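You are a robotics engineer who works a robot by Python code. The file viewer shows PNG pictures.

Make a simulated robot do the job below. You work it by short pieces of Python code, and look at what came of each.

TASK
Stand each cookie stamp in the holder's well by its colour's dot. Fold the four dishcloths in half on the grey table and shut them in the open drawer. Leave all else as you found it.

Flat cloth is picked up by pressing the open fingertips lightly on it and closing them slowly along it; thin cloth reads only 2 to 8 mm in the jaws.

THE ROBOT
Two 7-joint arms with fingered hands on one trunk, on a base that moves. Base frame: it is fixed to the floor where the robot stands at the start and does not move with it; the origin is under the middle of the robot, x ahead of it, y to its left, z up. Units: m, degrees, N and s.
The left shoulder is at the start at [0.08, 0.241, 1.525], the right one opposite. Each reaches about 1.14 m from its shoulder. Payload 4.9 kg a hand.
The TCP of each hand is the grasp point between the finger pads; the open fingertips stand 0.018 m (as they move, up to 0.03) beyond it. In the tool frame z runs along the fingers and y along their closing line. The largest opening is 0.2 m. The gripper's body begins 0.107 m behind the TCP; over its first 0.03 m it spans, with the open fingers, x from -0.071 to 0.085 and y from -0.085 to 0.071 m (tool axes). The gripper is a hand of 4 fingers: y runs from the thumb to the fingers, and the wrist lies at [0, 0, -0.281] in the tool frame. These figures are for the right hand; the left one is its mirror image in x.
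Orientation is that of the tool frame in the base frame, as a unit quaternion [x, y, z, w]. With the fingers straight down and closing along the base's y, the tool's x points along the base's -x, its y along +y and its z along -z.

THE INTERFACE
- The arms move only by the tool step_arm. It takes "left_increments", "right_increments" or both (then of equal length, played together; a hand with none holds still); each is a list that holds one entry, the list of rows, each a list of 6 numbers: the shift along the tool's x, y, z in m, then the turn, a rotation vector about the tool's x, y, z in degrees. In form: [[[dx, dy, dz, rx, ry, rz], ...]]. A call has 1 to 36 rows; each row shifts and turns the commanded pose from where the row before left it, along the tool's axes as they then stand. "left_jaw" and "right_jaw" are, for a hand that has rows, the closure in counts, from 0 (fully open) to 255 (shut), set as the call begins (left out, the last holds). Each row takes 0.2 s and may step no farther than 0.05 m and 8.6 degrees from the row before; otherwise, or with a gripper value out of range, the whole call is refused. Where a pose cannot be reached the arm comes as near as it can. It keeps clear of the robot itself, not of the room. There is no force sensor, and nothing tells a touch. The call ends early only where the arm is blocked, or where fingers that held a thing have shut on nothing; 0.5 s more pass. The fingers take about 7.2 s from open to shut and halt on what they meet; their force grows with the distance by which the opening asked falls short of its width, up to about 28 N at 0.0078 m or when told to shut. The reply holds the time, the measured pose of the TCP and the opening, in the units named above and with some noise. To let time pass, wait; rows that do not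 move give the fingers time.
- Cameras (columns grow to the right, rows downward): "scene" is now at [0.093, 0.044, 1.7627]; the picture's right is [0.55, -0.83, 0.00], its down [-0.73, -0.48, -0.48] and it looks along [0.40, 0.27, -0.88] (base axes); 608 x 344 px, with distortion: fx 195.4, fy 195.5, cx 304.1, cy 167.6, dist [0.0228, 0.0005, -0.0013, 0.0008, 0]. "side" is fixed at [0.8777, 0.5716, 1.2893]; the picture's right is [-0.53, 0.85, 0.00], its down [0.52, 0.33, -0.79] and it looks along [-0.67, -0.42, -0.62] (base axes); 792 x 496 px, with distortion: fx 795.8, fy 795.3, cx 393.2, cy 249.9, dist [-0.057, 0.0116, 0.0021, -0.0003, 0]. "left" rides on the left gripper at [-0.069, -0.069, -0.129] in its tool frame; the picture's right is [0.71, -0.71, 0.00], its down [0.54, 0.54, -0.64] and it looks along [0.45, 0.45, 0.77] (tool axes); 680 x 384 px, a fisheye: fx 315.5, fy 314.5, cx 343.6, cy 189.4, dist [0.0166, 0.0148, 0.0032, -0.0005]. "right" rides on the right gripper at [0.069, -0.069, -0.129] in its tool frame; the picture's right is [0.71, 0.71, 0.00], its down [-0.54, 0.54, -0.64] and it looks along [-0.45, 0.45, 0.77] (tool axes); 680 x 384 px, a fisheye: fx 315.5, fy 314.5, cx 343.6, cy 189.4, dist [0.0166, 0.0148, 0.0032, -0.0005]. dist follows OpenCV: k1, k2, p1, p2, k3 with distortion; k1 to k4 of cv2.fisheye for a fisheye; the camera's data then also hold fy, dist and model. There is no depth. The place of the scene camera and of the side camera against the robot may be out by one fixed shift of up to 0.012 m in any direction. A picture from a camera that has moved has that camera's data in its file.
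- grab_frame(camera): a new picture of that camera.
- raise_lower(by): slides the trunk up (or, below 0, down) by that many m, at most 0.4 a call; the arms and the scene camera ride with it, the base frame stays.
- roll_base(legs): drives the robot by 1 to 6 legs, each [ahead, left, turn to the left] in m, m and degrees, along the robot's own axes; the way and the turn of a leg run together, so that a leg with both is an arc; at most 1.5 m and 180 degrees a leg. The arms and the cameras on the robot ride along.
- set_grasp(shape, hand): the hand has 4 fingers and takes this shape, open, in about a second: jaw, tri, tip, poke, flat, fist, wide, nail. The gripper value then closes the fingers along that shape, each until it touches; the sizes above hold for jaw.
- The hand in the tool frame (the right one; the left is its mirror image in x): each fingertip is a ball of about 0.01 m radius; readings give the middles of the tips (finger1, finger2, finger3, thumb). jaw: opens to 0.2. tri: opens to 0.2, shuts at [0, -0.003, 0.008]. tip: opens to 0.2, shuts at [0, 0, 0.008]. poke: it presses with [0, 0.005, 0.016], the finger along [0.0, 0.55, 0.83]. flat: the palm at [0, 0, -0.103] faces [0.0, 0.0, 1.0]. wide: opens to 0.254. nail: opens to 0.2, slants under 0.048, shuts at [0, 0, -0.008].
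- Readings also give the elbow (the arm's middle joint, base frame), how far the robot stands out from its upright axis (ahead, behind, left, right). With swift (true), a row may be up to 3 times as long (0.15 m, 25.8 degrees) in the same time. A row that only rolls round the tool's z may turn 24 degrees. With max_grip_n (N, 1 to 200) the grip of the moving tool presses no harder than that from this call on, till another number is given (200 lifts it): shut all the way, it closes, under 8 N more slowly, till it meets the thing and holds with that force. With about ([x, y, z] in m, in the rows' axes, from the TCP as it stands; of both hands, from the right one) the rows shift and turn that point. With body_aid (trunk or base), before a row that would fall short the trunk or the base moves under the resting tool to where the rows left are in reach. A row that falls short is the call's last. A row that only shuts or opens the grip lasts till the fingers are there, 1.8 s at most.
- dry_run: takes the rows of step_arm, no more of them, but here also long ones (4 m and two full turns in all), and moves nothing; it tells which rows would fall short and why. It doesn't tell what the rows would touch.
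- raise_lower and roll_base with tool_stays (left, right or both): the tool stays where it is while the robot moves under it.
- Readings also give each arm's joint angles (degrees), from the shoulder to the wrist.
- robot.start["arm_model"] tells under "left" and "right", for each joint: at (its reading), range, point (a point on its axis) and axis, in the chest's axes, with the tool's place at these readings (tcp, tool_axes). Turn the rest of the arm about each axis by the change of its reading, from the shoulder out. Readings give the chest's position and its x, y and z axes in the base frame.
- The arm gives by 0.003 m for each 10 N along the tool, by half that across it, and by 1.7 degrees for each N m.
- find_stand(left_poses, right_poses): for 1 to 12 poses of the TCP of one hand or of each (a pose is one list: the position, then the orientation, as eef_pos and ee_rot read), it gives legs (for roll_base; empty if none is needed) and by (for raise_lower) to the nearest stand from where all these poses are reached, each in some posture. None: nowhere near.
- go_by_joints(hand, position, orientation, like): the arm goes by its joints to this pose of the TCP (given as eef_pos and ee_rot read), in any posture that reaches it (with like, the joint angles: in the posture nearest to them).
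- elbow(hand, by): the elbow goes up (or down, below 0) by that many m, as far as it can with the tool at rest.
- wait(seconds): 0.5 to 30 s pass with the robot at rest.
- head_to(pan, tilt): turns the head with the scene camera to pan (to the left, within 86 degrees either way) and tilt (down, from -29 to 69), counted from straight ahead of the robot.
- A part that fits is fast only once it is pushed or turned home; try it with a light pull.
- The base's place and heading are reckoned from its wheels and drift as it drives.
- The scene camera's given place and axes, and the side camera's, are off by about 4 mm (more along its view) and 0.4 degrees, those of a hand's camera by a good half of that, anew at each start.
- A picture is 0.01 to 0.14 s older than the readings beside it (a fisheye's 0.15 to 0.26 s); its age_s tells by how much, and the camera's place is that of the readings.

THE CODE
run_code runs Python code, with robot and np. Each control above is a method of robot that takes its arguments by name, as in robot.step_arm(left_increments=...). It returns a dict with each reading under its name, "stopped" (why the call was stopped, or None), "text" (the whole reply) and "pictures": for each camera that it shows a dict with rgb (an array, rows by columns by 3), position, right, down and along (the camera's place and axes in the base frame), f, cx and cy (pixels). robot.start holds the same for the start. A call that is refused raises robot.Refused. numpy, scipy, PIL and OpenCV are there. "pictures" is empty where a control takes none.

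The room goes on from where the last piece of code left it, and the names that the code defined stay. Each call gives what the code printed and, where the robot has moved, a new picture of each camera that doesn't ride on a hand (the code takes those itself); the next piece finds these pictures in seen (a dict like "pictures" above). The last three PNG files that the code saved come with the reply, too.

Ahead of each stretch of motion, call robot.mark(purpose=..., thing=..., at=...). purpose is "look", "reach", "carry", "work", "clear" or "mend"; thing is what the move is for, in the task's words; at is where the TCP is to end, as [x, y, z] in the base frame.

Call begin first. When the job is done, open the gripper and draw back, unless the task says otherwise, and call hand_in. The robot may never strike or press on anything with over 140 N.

Request:
begin()

```text
The code runs in /workdir/runs/start0.
time_s: 0.0
left_eef_pos: [0.432, 0.4758, 0.9254]
left_ee_rot: [0.0, 1.0, 0.0, -0.001]
left_gripper_width: 0.1999
left_shape: jaw
left_fingertips: [[-0.1103, -0.0002, 0.0078], [0.0004, 0.1096, 0.0079], [0.1101, 0.0006, 0.0079], [0.0, -0.1105, 0.0077]]
left_joint angles: [-70.4, -42.2, 71.3, 116.1, 39.8, -97.6, 101.3]
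left_elbow: [0.02, 0.528, 1.185]
right_eef_pos: [0.4059, 0.0308, 0.9157]
right_ee_rot: [0.001, 1.0, 0.0, -0.001]
right_gripper_width: 0.1999
right_shape: jaw
right_fingertips: [[0.1093, 0.0, 0.0085], [0.0001, 0.1092, 0.0077], [-0.1085, -0.0001, 0.0082], [0.0007, -0.1089, 0.0075]]
right_joint angles: [52.0, -20.4, -76.3, 114.8, -20.8, -108.5, -73.4]
right_elbow: [0.021, -0.101, 1.102]
trunk travel left (down, up): [-0.543, 0.297]
robot x, y, heading: [0.0023, -0.0022, -0.1]
stands out: [0.55, 0.3, 0.62, 0.35]
chest position: [0.0026, 0.0036, 1.525]
chest axes: [[1.0, -0.0001, -0.0017], [0.0, 1.0, -0.0023], [0.0017, 0.0023, 1.0]]
head pan, tilt: [33.6, 61.0]
at 0 s; pictures: scene, side
```

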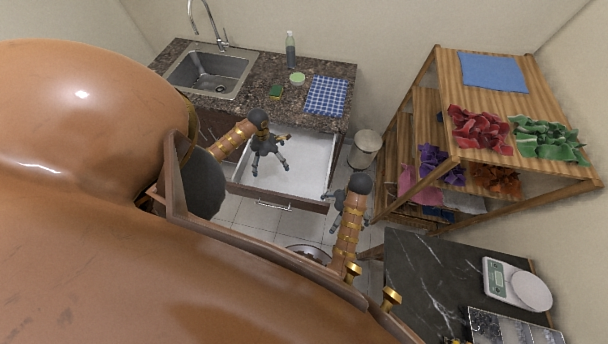

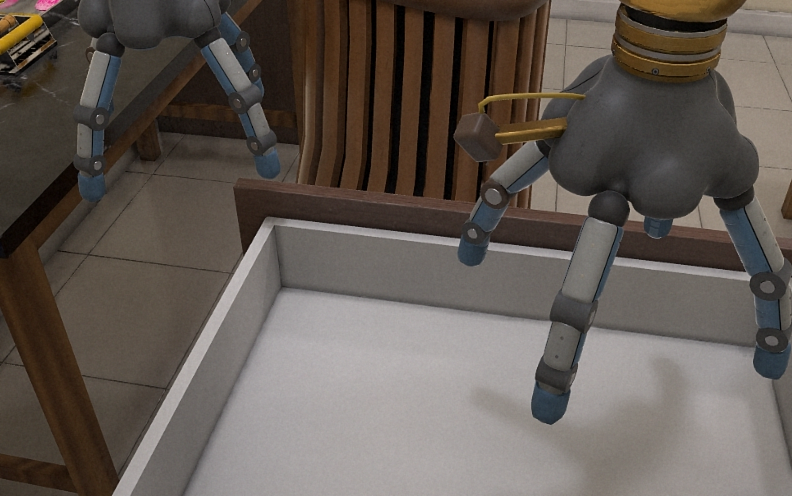

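```python
import json, cv2
from PIL import Image
print({k:(v if k not in('pictures','text') else '...') for k,v in robot.start.items()})
for k,p in robot.start['pictures'].items():
    print(k,{a:b for a,b in p.items() if a!='rgb'})
def save(p,name,s=2,crop=None):
    im=p['rgb'] if isinstance(p,dict) else p
    if crop: im=im[crop[1]:crop[3],crop[0]:crop[2]]
    im=cv2.resize(im,None,fx=s,fy=s,interpolation=cv2.INTER_CUBIC)
    Image.fromarray(im).save(name)
save(robot.start['pictures']['scene'],'s0.png',3)
l=robot.grab_frame(camera='left'); r=robot.grab_frame(camera='right')
print(l.keys()); print(l['text'])
save(l['pictures']['left'],'l.png',2); save(r['pictures']['right'],'r.png',2)
print([m for m in dir(robot) if not m.startswith('_')])
```

```text
{'stopped': None, 'text': '...', 'time_s': 0.0, 'left_eef_pos': [0.432, 0.4758, 0.9254], 'left_ee_rot': [0.0, 1.0, 0.0, -0.001], 'left_gripper_width': 0.1999, 'left_shape': 'jaw', 'left_fingertips': [[-0.1103, -0.0002, 0.0078], [0.0004, 0.1096, 0.0079], [0.1101, 0.0006, 0.0079], [0.0, -0.1105, 0.0077]], 'left_joint angles': [-70.4, -42.2, 71.3, 116.1, 39.8, -97.6, 101.3], 'left_elbow': [0.02, 0.528, 1.185], 'right_eef_pos': [0.4059, 0.0308, 0.9157], 'right_ee_rot': [0.001, 1.0, 0.0, -0.001], 'right_gripper_width': 0.1999, 'right_shape': 'jaw', 'right_fingertips': [[0.1093, 0.0, 0.0085], [0.0001, 0.1092, 0.0077], [-0.1085, -0.0001, 0.0082], [0.0007, -0.1089, 0.0075]], 'right_joint angles': [52.0, -20.4, -76.3, 114.8, -20.8, -108.5, -73.4], 'right_elbow': [0.021, -0.101, 1.102], 'trunk travel left (down, up)': [-0.543, 0.297], 'robot x, y, heading': [0.0023, -0.0022, -0.1], 'stands out': [0.55, 0.3, 0.62, 0.35], 'chest position': [0.0026, 0.0036, 1.525], 'chest axes': [[1.0, -0.0001, -0.0017], [0.0, 1.0, -0.0023], [0.0017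, 0.0023, 1.0]], 'head pan, tilt': [33.6, 61.0], 'pictures': '...', 'arm_model': {'left': {'at': [-70.43, -42.18, 71.35, 116.06, 39.84, -97.62, 101.26], 'range': [[-107.0, 107.0], [-66.0, 124.0], [-147.0, 147.0], [2.0, 147.0], [-164.0, 164.0], [-115.0, 115.0], [-172.0, 172.0]], 'point': [[0.0772, 0.2371, 0.1111], [0.0774, 0.2374, 0.0008], [0.0474, 0.3225, -0.0984], [0.0176, 0.525, -0.3389], [0.1554, 0.5247, -0.3526], [0.4282, 0.4704, -0.315], [0.4283, 0.4706, -0.385]], 'axis': [[-0.0017, -0.0023, 1.0], [-0.9422, -0.335, -0.0024], [0.2237, -0.6344, 0.7399], [-0.0651, -0.7672, -0.6381], [-0.9719, 0.1938, -0.1338], [-0.1949, -0.9808, -0.0043], [-0.0021, -0.004, 1.0]], 'slides': [False, False, False, False, False, False, False], 'tcp': [0.4288, 0.4715, -0.5957], 'tool_axes': [[-1.0, -0.0003, -0.0021], [-0.0003, 1.0, 0.004], [0.0021, 0.004, -1.0]]}, 'right': {'at': [52.0, -20.4, -76.32, 114.81, -20.83, -108.53, -73.38], 'range': [[-107.0, 107.0], [-66.0, 124.0], [-147.0, 147.0], [2.0, 147.0], [-164.0, 164.0], [-115.0, 115.0], [-172.0, 172.0]], 'point': [[0.0772, -0.2447, 0.11], [0.0774, -0.2445, -0.0003], [0.0488, -0.2073, -0.126], [0.0195, -0.1032, -0.4226], [0.1472, -0.0499, -0.4169], [0.4021, 0.0254, -0.3268], [0.4023, 0.0257, -0.3968]], 'axis': [[0.0017, 0.0023, -1.0], [-0.788, -0.6157, -0.0028], [-0.213, 0.2768, -0.937], [0.3749, -0.8625, -0.34], [0.9083, 0.2684, 0.3207], [0.2845, -0.9587, -0.0035], [0.002, 0.0042, -1.0]], 'slides': [False, False, False, False, False, False, False], 'tcp': [0.4027, 0.0266, -0.6075], 'tool_axes': [[-1.0, 0.0017, -0.002], [0.0017, 1.0, 0.0042], [0.002, 0.0042, -1.0]]}}}
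scene {'position': array([0.093 , 0.044 , 1.7627]), 'right': array([ 0.5531, -0.8331,  0.001 ]), 'down': array([-0.7291, -0.4847, -0.4832]), 'along': array([ 0.403 ,  0.2666, -0.8755]), 'f': 195.4, 'cx': 304.1, 'cy': 167.6, 'fy': 195.5, 'dist': array([ 0.0228,  0.0005, -0.0013,  0.0008,  0.    ]), 'model': 'radial', 'age_s': 0.044}
right {'position': array([ 0.3357, -0.0372,  1.0444]), 'right': array([-7.056e-01,  7.086e-01,  4.000e-04]), 'down': array([0.5439, 0.5412, 0.6412]), 'along': array([ 0.4542,  0.4526, -0.7674]), 'f': 315.5, 'cx': 343.6, 'cy': 189.4, 'fy': 314.5, 'dist': array([ 0.0166,  0.0148,  0.0032, -0.0005]), 'model': 'fisheye', 'age_s': 0.161}
left {'position': array([0.5016, 0.4061, 1.0551]), 'right': array([-0.7072, -0.707 ,  0.0024]), 'down': array([-0.5404,  0.5428,  0.6429]), 'along': array([-0.4558,  0.4534, -0.7659]), 'f': 315.5, 'cx': 343.6, 'cy': 189.4, 'fy': 314.5, 'dist': array([ 0.0166,  0.0148,  0.0032, -0.0005]), 'model': 'fisheye', 'age_s': 0.233}
side {'position': array([0.8777, 0.5716, 1.2893]), 'right': array([-0.5283,  0.849 ,  0.    ]), 'down': array([ 0.5226,  0.3252, -0.7881]), 'along': array([-0.6691, -0.4164, -0.6155]), 'f': 795.8, 'cx': 393.2, 'cy': 249.9, 'fy': 795.3, 'dist': array([-0.057 ,  0.0116,  0.0021, -0.0003,  0.    ]), 'model': 'radial', 'age_s': 0.038}
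dict_keys(['stopped', 'text', 'taken', 'pictures'])
taken
['Refused', 'start']
at 0 s; pictures: s0.png, l.png, r.png
```

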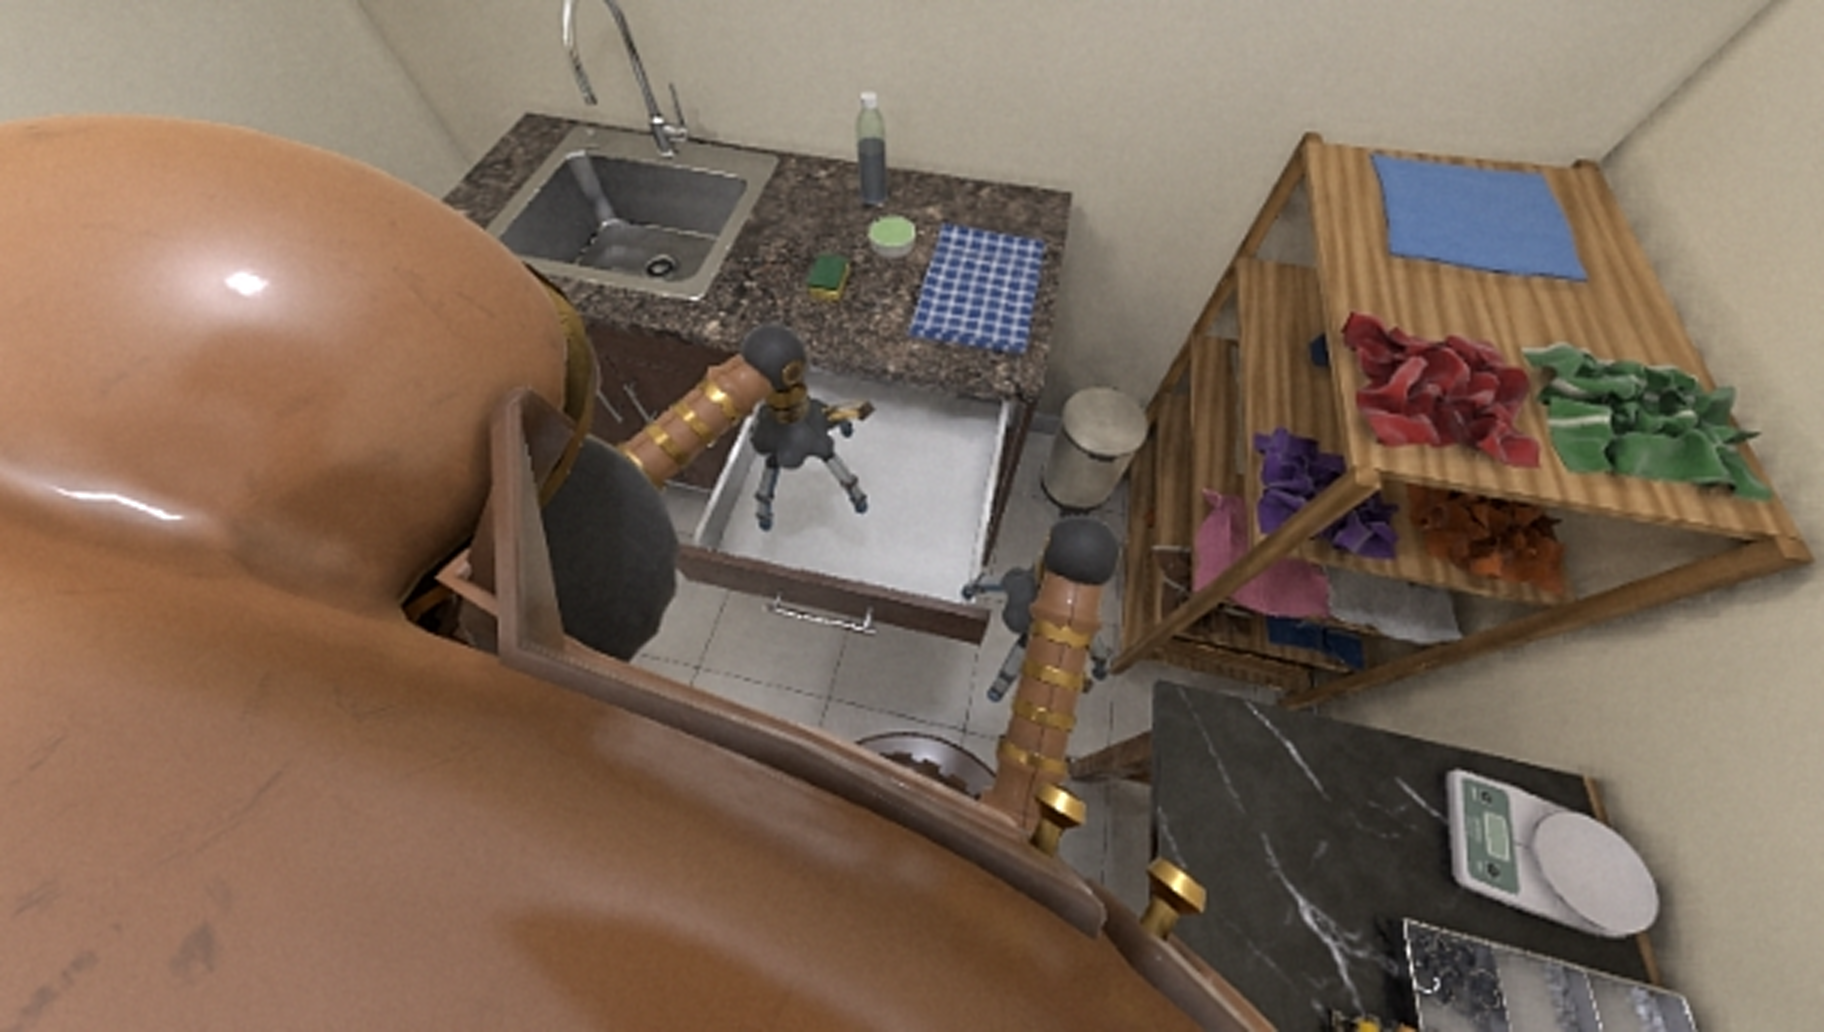

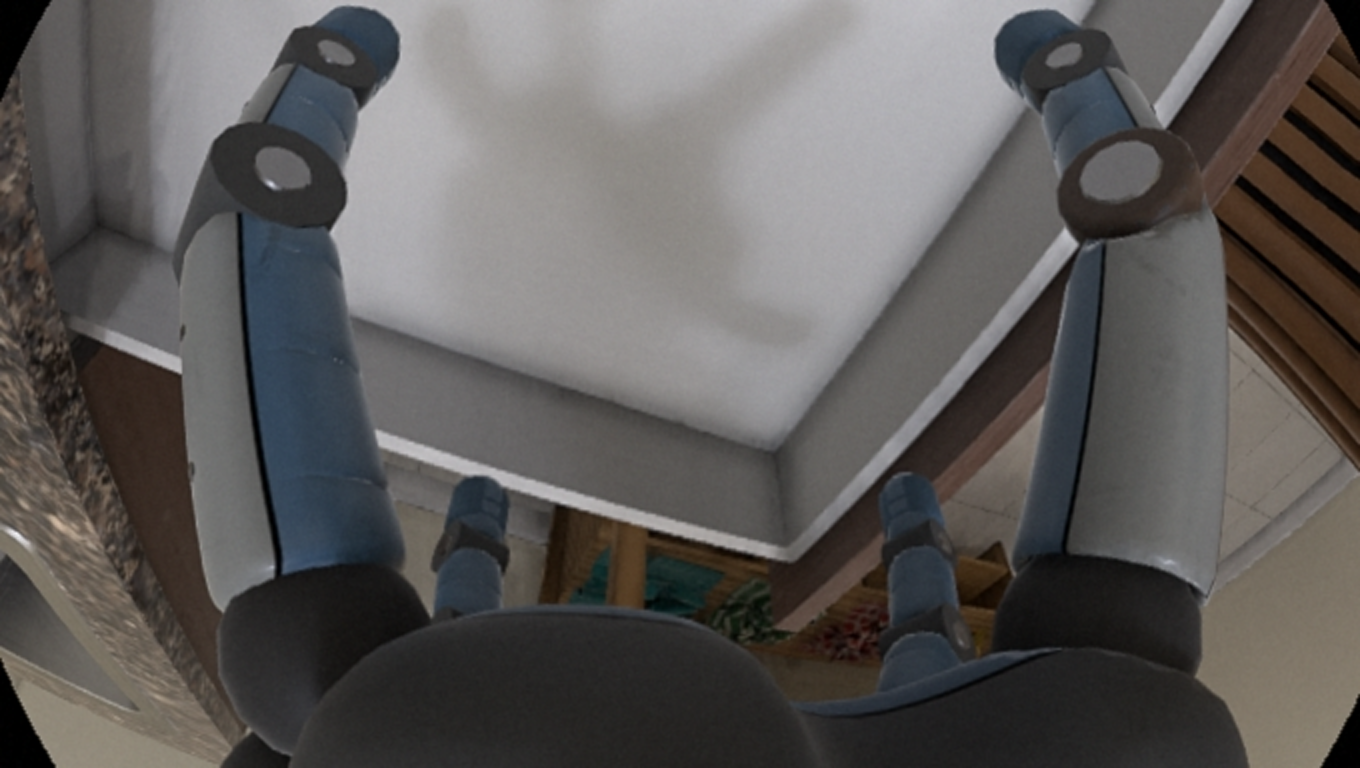

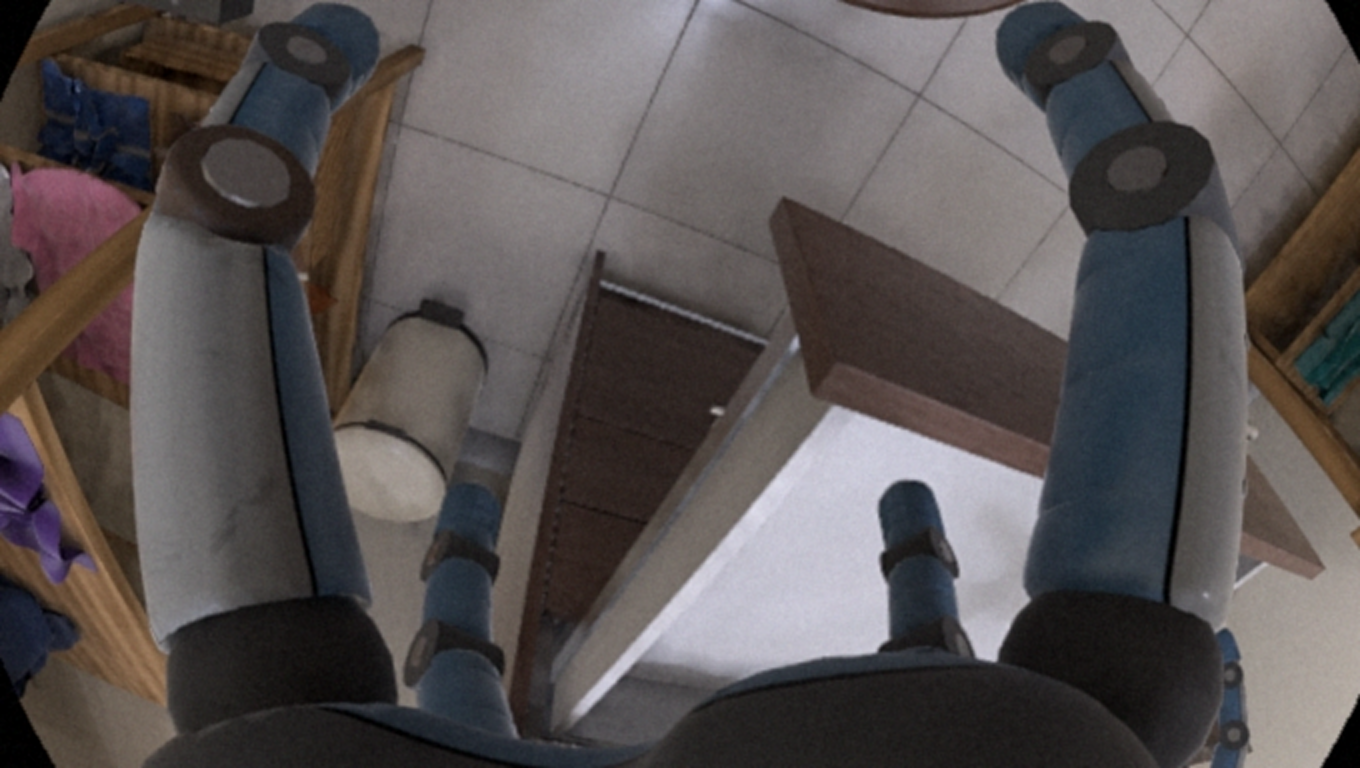

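```python
robot.mark(purpose='look',thing='the room: stamps, holder, dishcloths, grey table',at=[0.406,0.031,0.916])
P={}
r=robot.head_to(pan=-65,tilt=45)
print(r['text'])
P['a']=r['pictures'].get('scene') or robot.grab_frame(camera='scene')['pictures']['scene']
save(P['a'],'a.png',3)
```

```text
time_s: 2.1
left_eef_pos: [0.4321, 0.4762, 0.9253]
left_ee_rot: [0.0, 1.0, -0.001, -0.001]
left_gripper_width: 0.1999
left_shape: jaw
left_fingertips: [[-0.1103, -0.0002, 0.0078], [0.0004, 0.1096, 0.0079], [0.1101, 0.0006, 0.0079], [0.0, -0.1105, 0.0077]]
left_joint angles: [-70.5, -42.2, 71.5, 115.9, 39.9, -97.6, 101.2]
left_elbow: [0.02, 0.528, 1.185]
right_eef_pos: [0.4059, 0.0304, 0.9156]
right_ee_rot: [0.001, 1.0, -0.001, -0.001]
right_gripper_width: 0.1999
right_shape: jaw
right_fingertips: [[0.1093, 0.0, 0.0085], [0.0001, 0.1092, 0.0077], [-0.1085, -0.0001, 0.0082], [0.0007, -0.1089, 0.0075]]
right_joint angles: [52.1, -20.3, -76.4, 114.8, -20.8, -108.6, -73.4]
right_elbow: [0.022, -0.101, 1.102]
trunk travel left (down, up): [-0.543, 0.297]
robot x, y, heading: [0.0023, -0.0022, -0.1]
stands out: [0.55, 0.3, 0.62, 0.35]
chest position: [0.0026, 0.0035, 1.525]
chest axes: [[1.0, 0.0, -0.0017], [0.0, 1.0, -0.0023], [0.0017, 0.0023, 1.0]]
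head pan, tilt: [-65.0, 44.9]
at 2 s; pictures: scene, side, a.png
```

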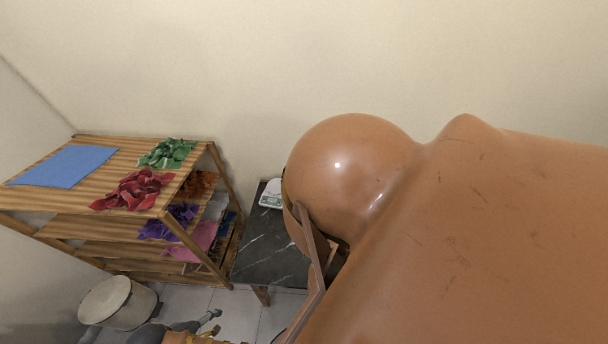

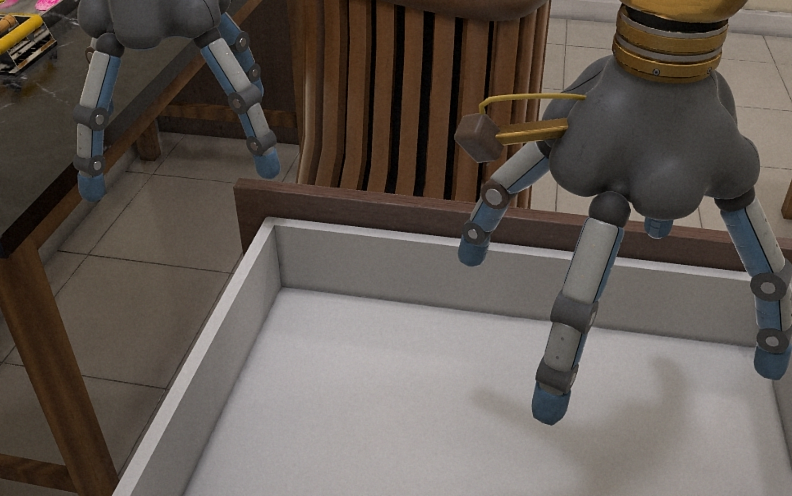

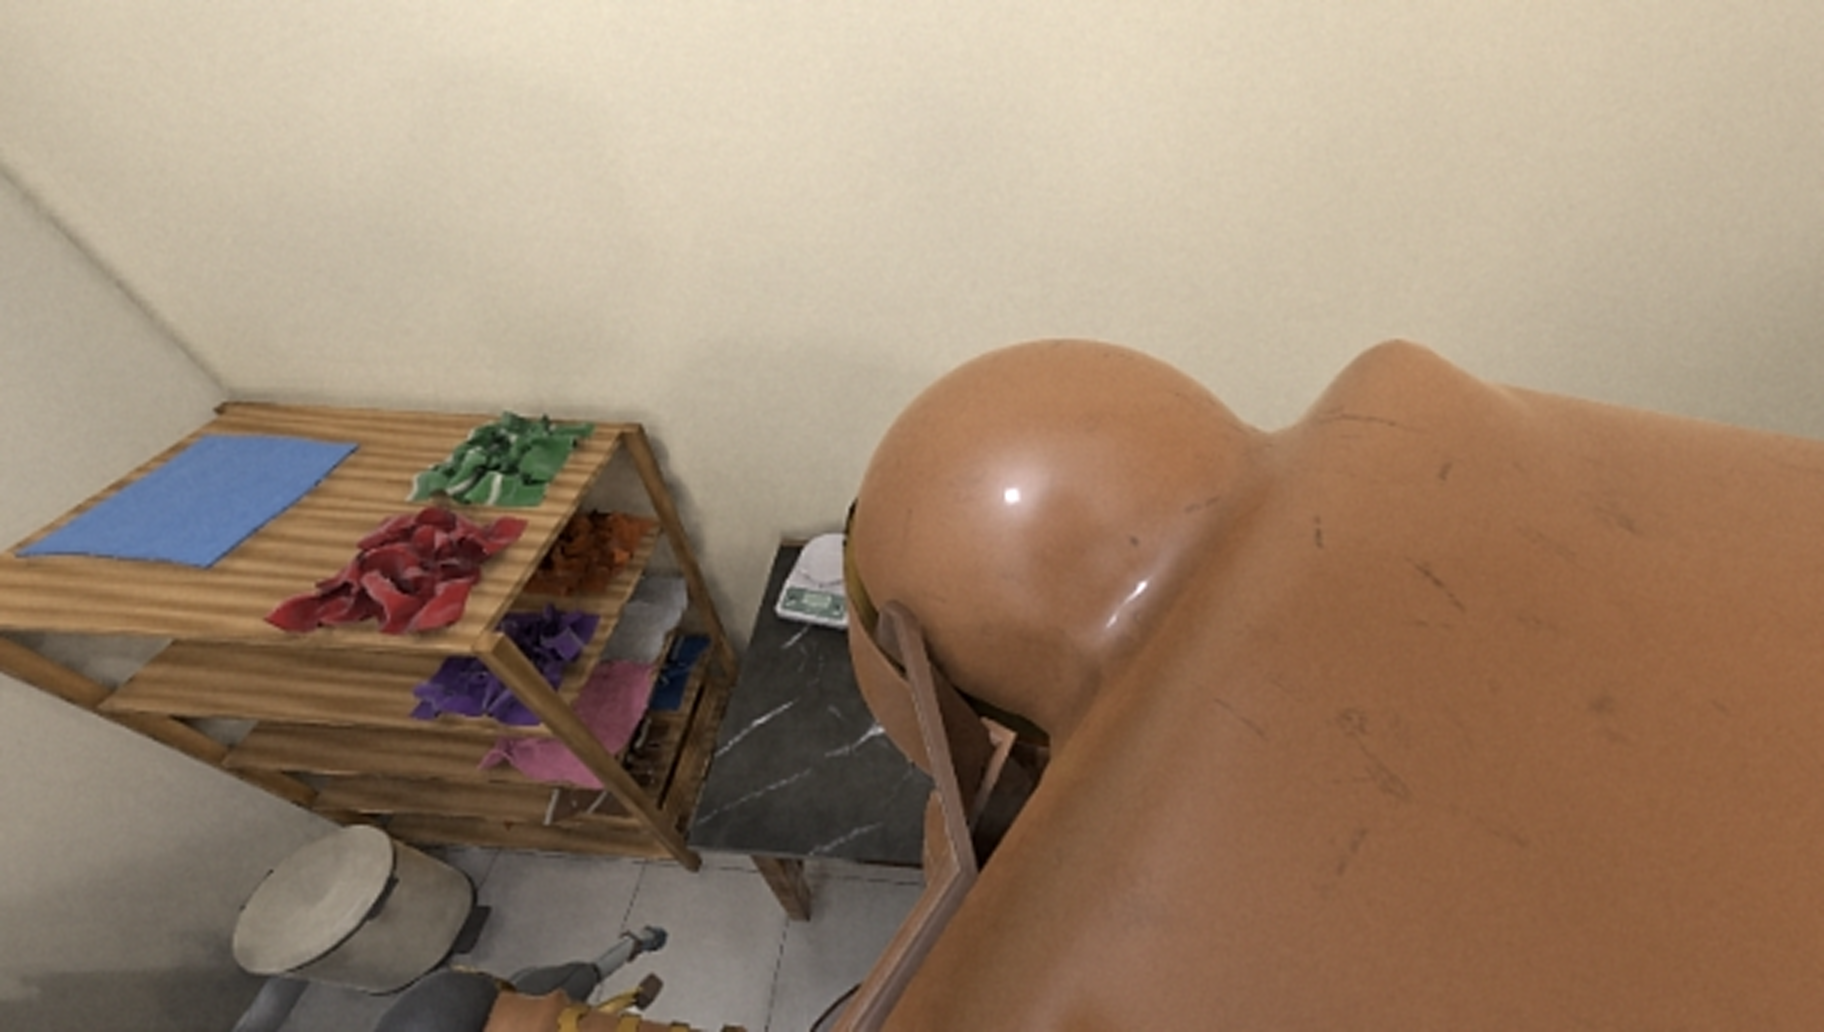

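```python
r=robot.head_to(pan=86,tilt=25)
P['b']=robot.grab_frame(camera='scene')['pictures']['scene']
save(P['b'],'b.png',3)
print({a:b for a,b in P['b'].items() if a!='rgb'})
print({a:b for a,b in P['a'].items() if a!='rgb'})
```

```text
{'position': array([0.0405, 0.1082, 1.8198]), 'right': array([ 0.9975, -0.0708, -0.0015]), 'down': array([-0.0315, -0.4235, -0.9054]), 'along': array([ 0.0635,  0.9031, -0.4246]), 'f': 195.4, 'cx': 304.1, 'cy': 167.6, 'fy': 195.5, 'dist': array([ 0.0228,  0.0005, -0.0013,  0.0008,  0.    ]), 'model': 'radial', 'age_s': 0.021}
{'position': array([ 0.0714, -0.0781,  1.786 ]), 'right': array([-0.9066, -0.4221,  0.0025]), 'down': array([-0.2992,  0.6384, -0.7092]), 'along': array([ 0.2977, -0.6437, -0.705 ]), 'f': 195.4, 'cx': 304.1, 'cy': 167.6, 'fy': 195.5, 'dist': array([ 0.0228,  0.0005, -0.0013,  0.0008,  0.    ]), 'model': 'radial', 'age_s': 0.027}
at 5 s; pictures: scene, side, b.png
```

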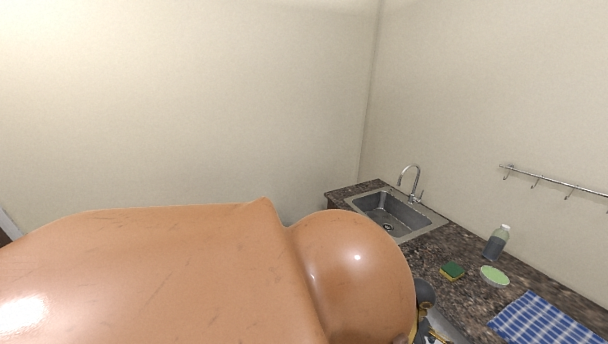

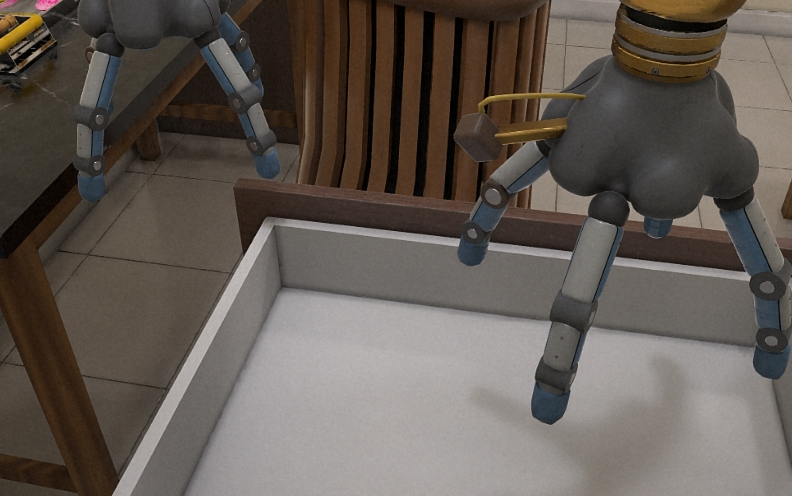

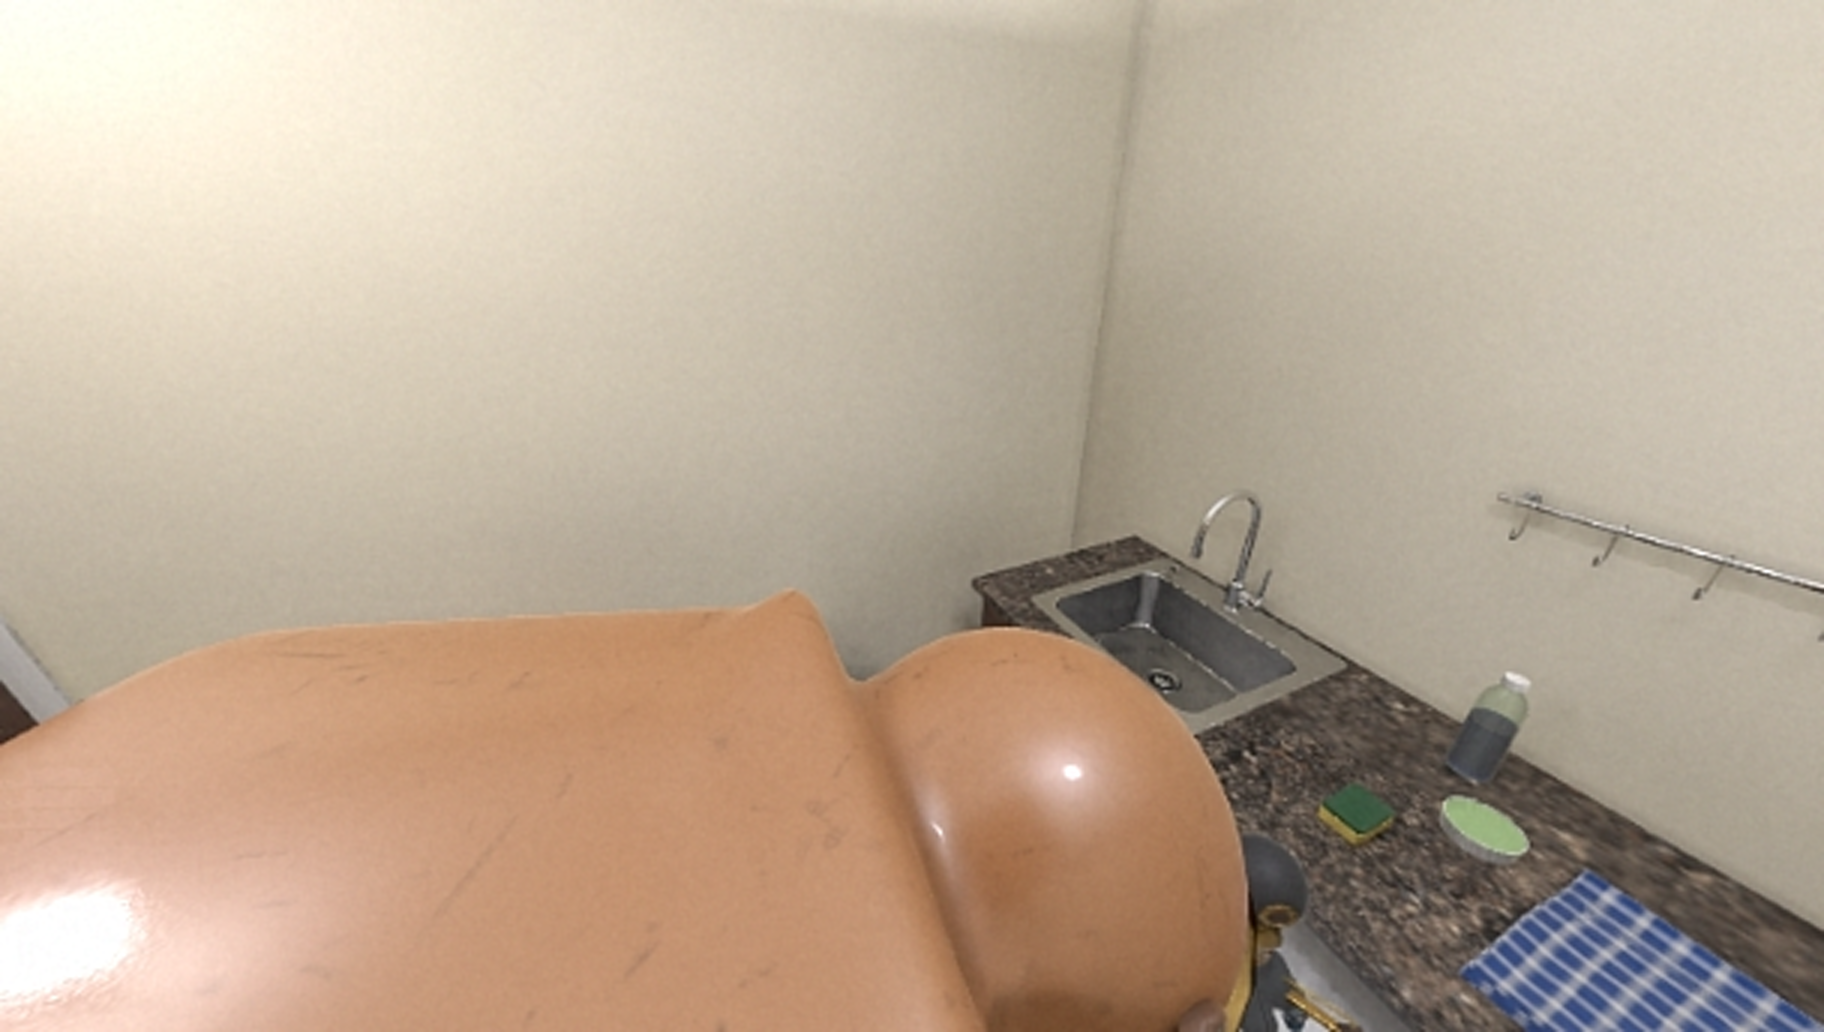

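```python
from scipy.spatial.transform import Rotation as Rot
def K_(p): return np.array([[p['f'],0,p['cx']],[0,p.get('fy',p['f']),p['cy']],[0,0,1.]])
def Rc(p): return np.array([p['right'],p['down'],p['along']]).T
def ray(p,u,v):
    pt=np.array([[[u,v]]],float)
    if p['model']=='fisheye':
        x=(u-p['cx'])/p['f']; y=(v-p['cy'])/p['fy']; td=np.hypot(x,y); k=p['dist']; t=td
        for i in range(20):
            t=td/(1+k[0]*t**2+k[1]*t**4+k[2]*t**6+k[3]*t**8)
        d=np.array([x/max(td,1e-9)*np.sin(t),y/max(td,1e-9)*np.sin(t),np.cos(t)])
    else:
        n=cv2.undistortPointsIter(pt,K_(p),np.array(p['dist']),None,None,(3,100,1e-9))[0,0]
        d=np.array([n[0],n[1],1.])
    d=Rc(p)@d
    return d/np.linalg.norm(d)
def onz(p,u,v,z):
    d=ray(p,u,v); o=np.array(p['position'])
    return o+d*(z-o[2])/d[2]
def proj(p,X):
    X=np.atleast_2d(np.array(X,float)); c=(X-p['position'])@Rc(p)
    if p['model']=='fisheye':
        r=np.hypot(c[:,0],c[:,1]); t=np.arctan2(r,c[:,2]); k=p['dist']
        td=t*(1+k[0]*t**2+k[1]*t**4+k[2]*t**6+k[3]*t**8)
        x=c[:,0]/np.maximum(r,1e-9)*td; y=c[:,1]/np.maximum(r,1e-9)*td
    else:
        z=np.where(c[:,2]>1e-3,c[:,2],np.nan)
        a=c[:,0]/z; b=c[:,1]/z; k=p['dist']; r2=a*a+b*b
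        f=1+k[0]*r2+k[1]*r2**2+k[4]*r2**3
        x=a*f+2*k[2]*a*b+k[3]*(r2+2*a*a); y=b*f+k[2]*(r2+2*b*b)+2*k[3]*a*b
    return np.stack([x*p['f']+p['cx'],y*p['fy']+p['cy']],1)
def tri(*obs):
    A=np.zeros((3,3)); b=np.zeros(3)
    for p,u,v in obs:
        d=ray(p,u,v); M=np.eye(3)-np.outer(d,d); A+=M; b+=M@p['position']
    X=np.linalg.solve(A,b)
    return X.round(4),[np.round(np.linalg.norm(proj(p,X)[0]-[u,v]),1) for p,u,v in obs]
np.set_printoptions(precision=4,suppress=True,linewidth=160)
S0=robot.start['pictures']['scene']; SD=robot.start['pictures']['side']; L0=robot.start['pictures']['left']; R0=robot.start['pictures']['right']
def s3(u,v,s=3): return ((u+.5)/s-.5,(v+.5)/s-.5)
print('table corner',tri((S0,*s3(1155,682)),(P['a'],*s3(690,847)),(SD,0,235)))
print('table corner',tri((S0,*s3(1155,682)),(P['a'],*s3(690,847))))
print('drawer front corner',tri((S0,*s3(990,612)),(SD,238,180),(R0,*s3(820,398,2))))
print('rack top',tri((S0,*s3(1368,478)),(P['a'],*s3(485,648))))
print('rack top',tri((S0,*s3(1312,135)),(P['a'],*s3(0,600))))
print('rack top',tri((S0,*s3(1800,552)),(P['a'],*s3(632,428))))
print('rack top',tri((S0,*s3(1588,163)),(P['a'],*s3(220,408))))
print('rack foot',onz(S0,*s3(1117,670),0),onz(P['a'],*s3(695,868),0),onz(R0,*s3(420,52,2),0))
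print('counter',tri((S0,*s3(527,114)),(P['b'],*s3(1138,537))))
print('table leg',onz(S0,*s3(1075,770),0),onz(P['a'],*s3(800,918),0), onz(SD,150,160,0))
for z in (0.74,0.8,0.85):
  print(z,[onz(SD,*q,z) for q in [(0,235),(5,255),(100,160),(240,20),(10,15)]],onz(S0,*s3(1155,682),z),onz(S0,*s3(1590,778),z))
save(SD,'sd.png',2)
```

```text
table corner (array([ 0.5034, -0.1814,  0.751 ]), [np.float64(1.6), np.float64(0.5), np.float64(5.8)])
table corner (array([ 0.5252, -0.1887,  0.6917]), [np.float64(0.5), np.float64(0.6)])
drawer front corner (array([0.4093, 0.1058, 0.8718]), [np.float64(0.4), np.float64(1.6), np.float64(0.5)])
rack top (array([ 0.7273, -0.2145,  1.1302]), [np.float64(0.0), np.float64(0.0)])
rack top (array([1.8519, 0.0373, 0.8994]), [np.float64(5.1), np.float64(12.7)])
rack top (array([ 0.9135, -0.653 ,  1.1087]), [np.float64(1.1), np.float64(0.6)])
rack top (array([ 1.6019, -0.3642,  1.1237]), [np.float64(1.0), np.float64(0.8)])
rack foot [ 0.7697 -0.232   0.    ] [ 0.7721 -0.2263  0.    ] [ 0.763  -0.2418  0.    ]
counter (array([0.8263, 1.6233, 0.9718]), [np.float64(0.2), np.float64(0.1)])
table leg [ 0.4561 -0.2472  0.    ] [ 0.461  -0.2504  0.    ] [-0.511  -1.1809  0.    ]
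0.74 [array([ 0.498 , -0.2045,  0.74  ]), array([ 0.5191, -0.167 ,  0.74  ]), array([ 0.3209, -0.2325,  0.74  ]), array([-0.1464, -0.3912,  0.74  ]), array([ 0.0524, -0.7822,  0.74  ])] [ 0.5027 -0.1776  0.74  ] [ 0.7371 -0.7807  0.74  ]
0.8 [array([ 0.5395, -0.1197,  0.8   ]), array([ 0.5582, -0.0863,  0.8   ]), array([ 0.3817, -0.1446,  0.8   ]), array([-0.0345, -0.286 ,  0.8   ]), array([ 0.1425, -0.6343,  0.8   ])] [ 0.4787 -0.1646  0.8   ] [ 0.6993 -0.7323  0.8   ]
0.85 [array([ 0.5741, -0.0491,  0.85  ]), array([ 0.5909, -0.0191,  0.85  ]), array([ 0.4324, -0.0714,  0.85  ]), array([ 0.0587, -0.1984,  0.85  ]), array([ 0.2176, -0.5111,  0.85  ])] [ 0.4587 -0.1538  0.85  ] [ 0.6678 -0.692   0.85  ]
at 5 s; pictures: sd.png
```

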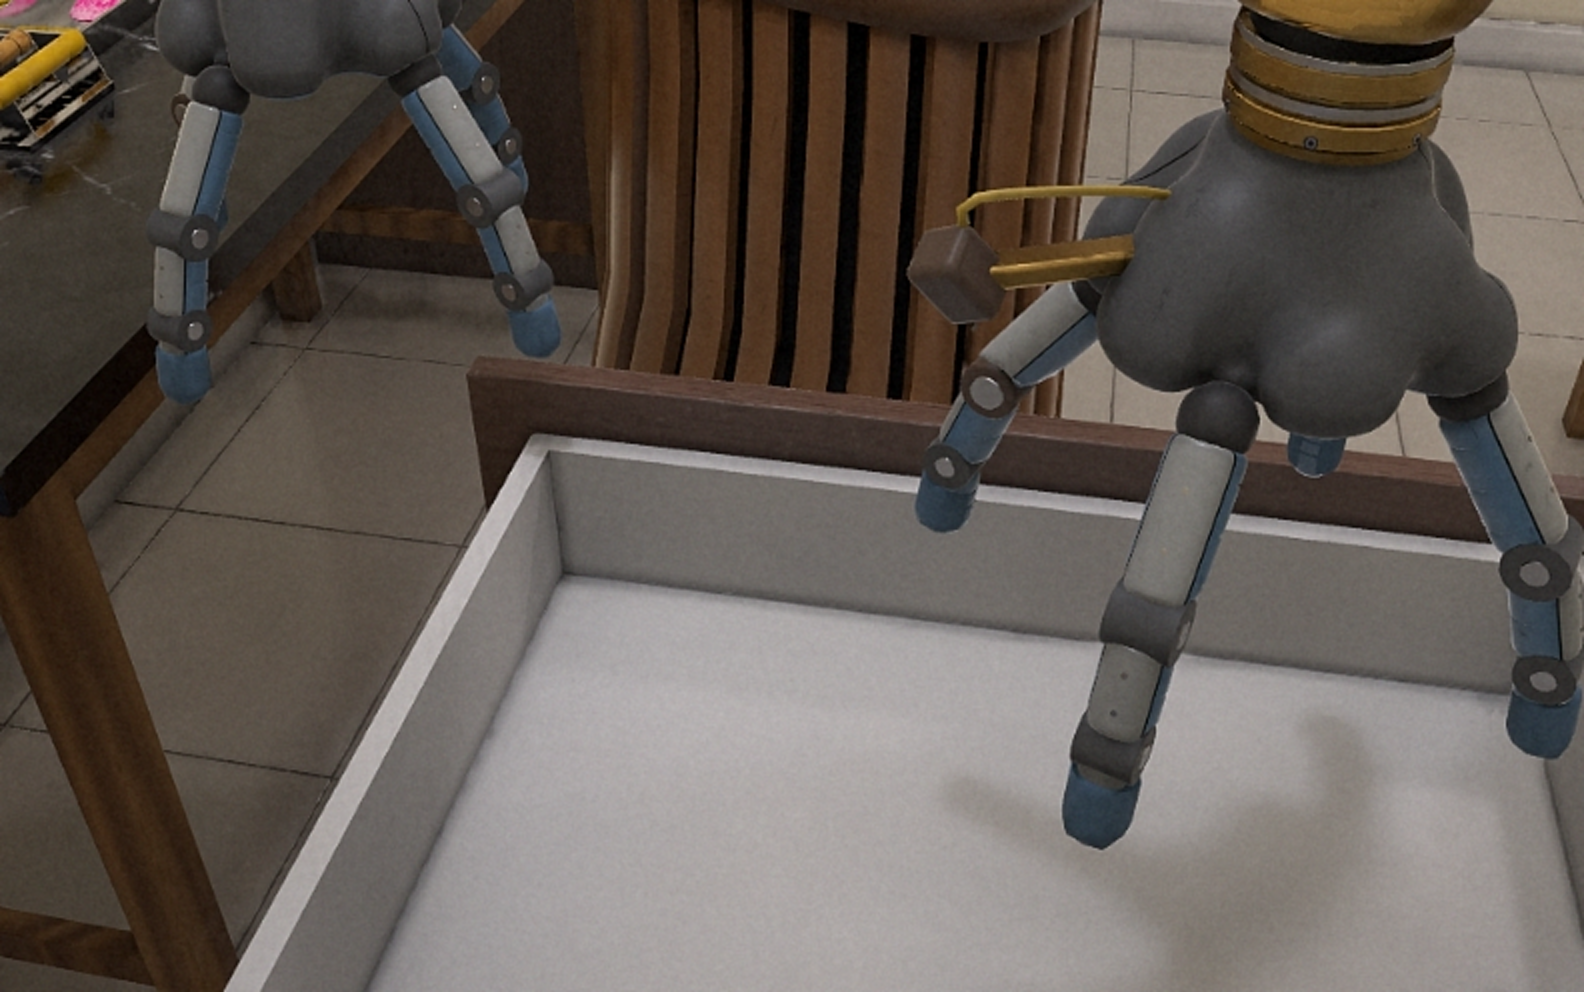

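```python
def ortho(p,z,xr,yr,res=0.005,ang=0,grid=0.5,org=(0,0)):
    # image up = +x', image left = +y' (frame turned by ang)
    xs=np.arange(xr[1],xr[0],-res); ys=np.arange(yr[1],yr[0],-res)
    XX,YY=np.meshgrid(xs,ys,indexing='ij'); a=np.radians(ang)
    X=np.stack([org[0]+XX*np.cos(a)-YY*np.sin(a),org[1]+XX*np.sin(a)+YY*np.cos(a),np.full_like(XX,z)],-1).reshape(-1,3)
    uv=np.nan_to_num(proj(p,X),nan=-10).reshape(XX.shape+(2,)).astype(np.float32)
    c=(X-p['position'])@Rc(p); th=np.arctan2(np.hypot(c[:,0],c[:,1]),c[:,2]).reshape(XX.shape)
    uv[th>(1.35 if p['model']=='fisheye' else 1.12 if p['f']<300 else .6)]=-10
    im=cv2.remap(p['rgb'],np.clip(uv[...,0],-100,5000),np.clip(uv[...,1],-100,5000),cv2.INTER_CUBIC)
    im=np.ascontiguousarray(im)
    if grid:
        ov=im.copy()
        for x in np.arange(np.ceil(xr[0]/grid)*grid,xr[1],grid):
            r=int(round((xr[1]-x)/res)); cv2.line(ov,(0,r),(im.shape[1],r),(0,255,255),1); cv2.putText(im,'%.2f'%x,(2,r-2),0,0.45,(255,255,0),1);cv2.putText(ov,'%.2f'%x,(2,r-2),0,0.45,(255,255,0),1)
        for y in np.arange(np.ceil(yr[0]/grid)*grid,yr[1],grid):
            c_=int(round((yr[1]-y)/res)); cv2.line(ov,(c_,0),(c_,im.shape[0]),(0,255,255),1); cv2.putText(im,'%.2f'%y,(c_+2,12),0,0.45,(255,255,0),1);cv2.putText(ov,'%.2f'%y,(c_+2,12),0,0.45,(255,255,0),1)
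        im=cv2.addWeighted(im,0.7,ov,0.3,0)
    return im
A=21.5
save(np.hstack([ortho(p,0,(-3,2),(-1.8,2.2),0.007,A) for p in (SD,R0,L0)]),'m0.png',1)
save(np.hstack([ortho(S0,z,(-0.5,1.7),(-1.2,1.6),0.003,A,0.2) for z in (0.75,0.92)]),'m1.png',1)
```

```text
at 5 s; pictures: m0.png, m1.png
```

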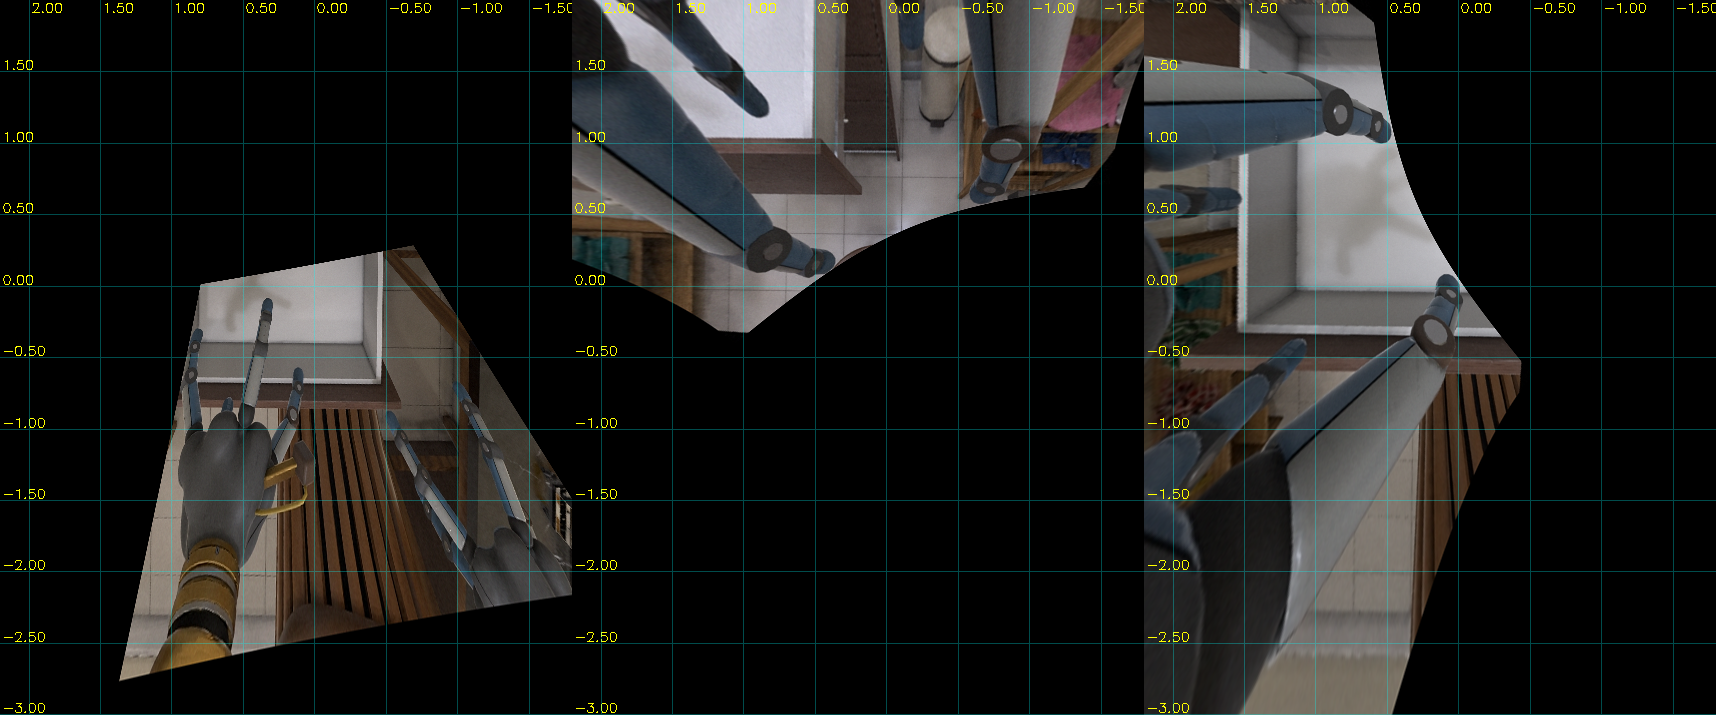

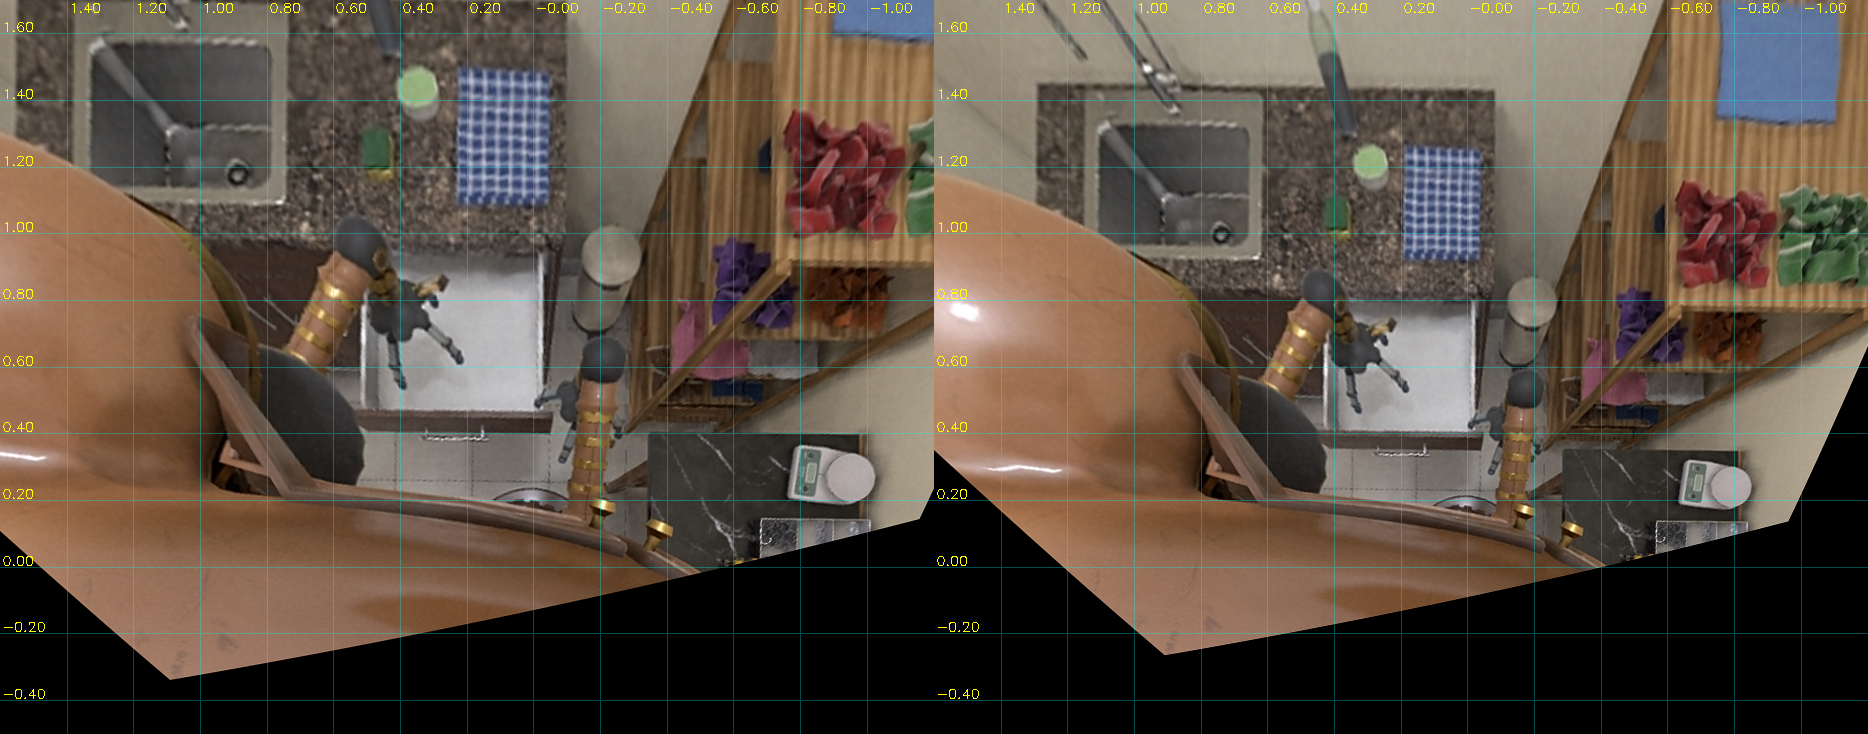

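```python
a=np.radians(A); RA=np.array([[np.cos(a),-np.sin(a),0],[np.sin(a),np.cos(a),0],[0,0,1]])
def toR(X): return np.array(X)@RA
def toB(X): return RA@np.array(X,float)
print('leg',toR(onz(SD,786,217,0)))
print('table leg',toR(onz(SD,150,160,0)), 'dark',toR(onz(SD,290,143,0)),toR(onz(SD,165,130,0)))
save(L0,'l.png',5,(230,220,680,384))
save(R0,'r.png',4,(500,0,680,300))
save(SD,'sd.png',6,(0,0,130,110))
```

```text
leg [-0.9481  0.9757  0.    ]
table leg [-0.9083 -0.9115  0.    ] dark [-1.0837 -0.5115  0.    ] [-1.0937 -0.9417  0.    ]
at 5 s; pictures: r.png, sd.png
```

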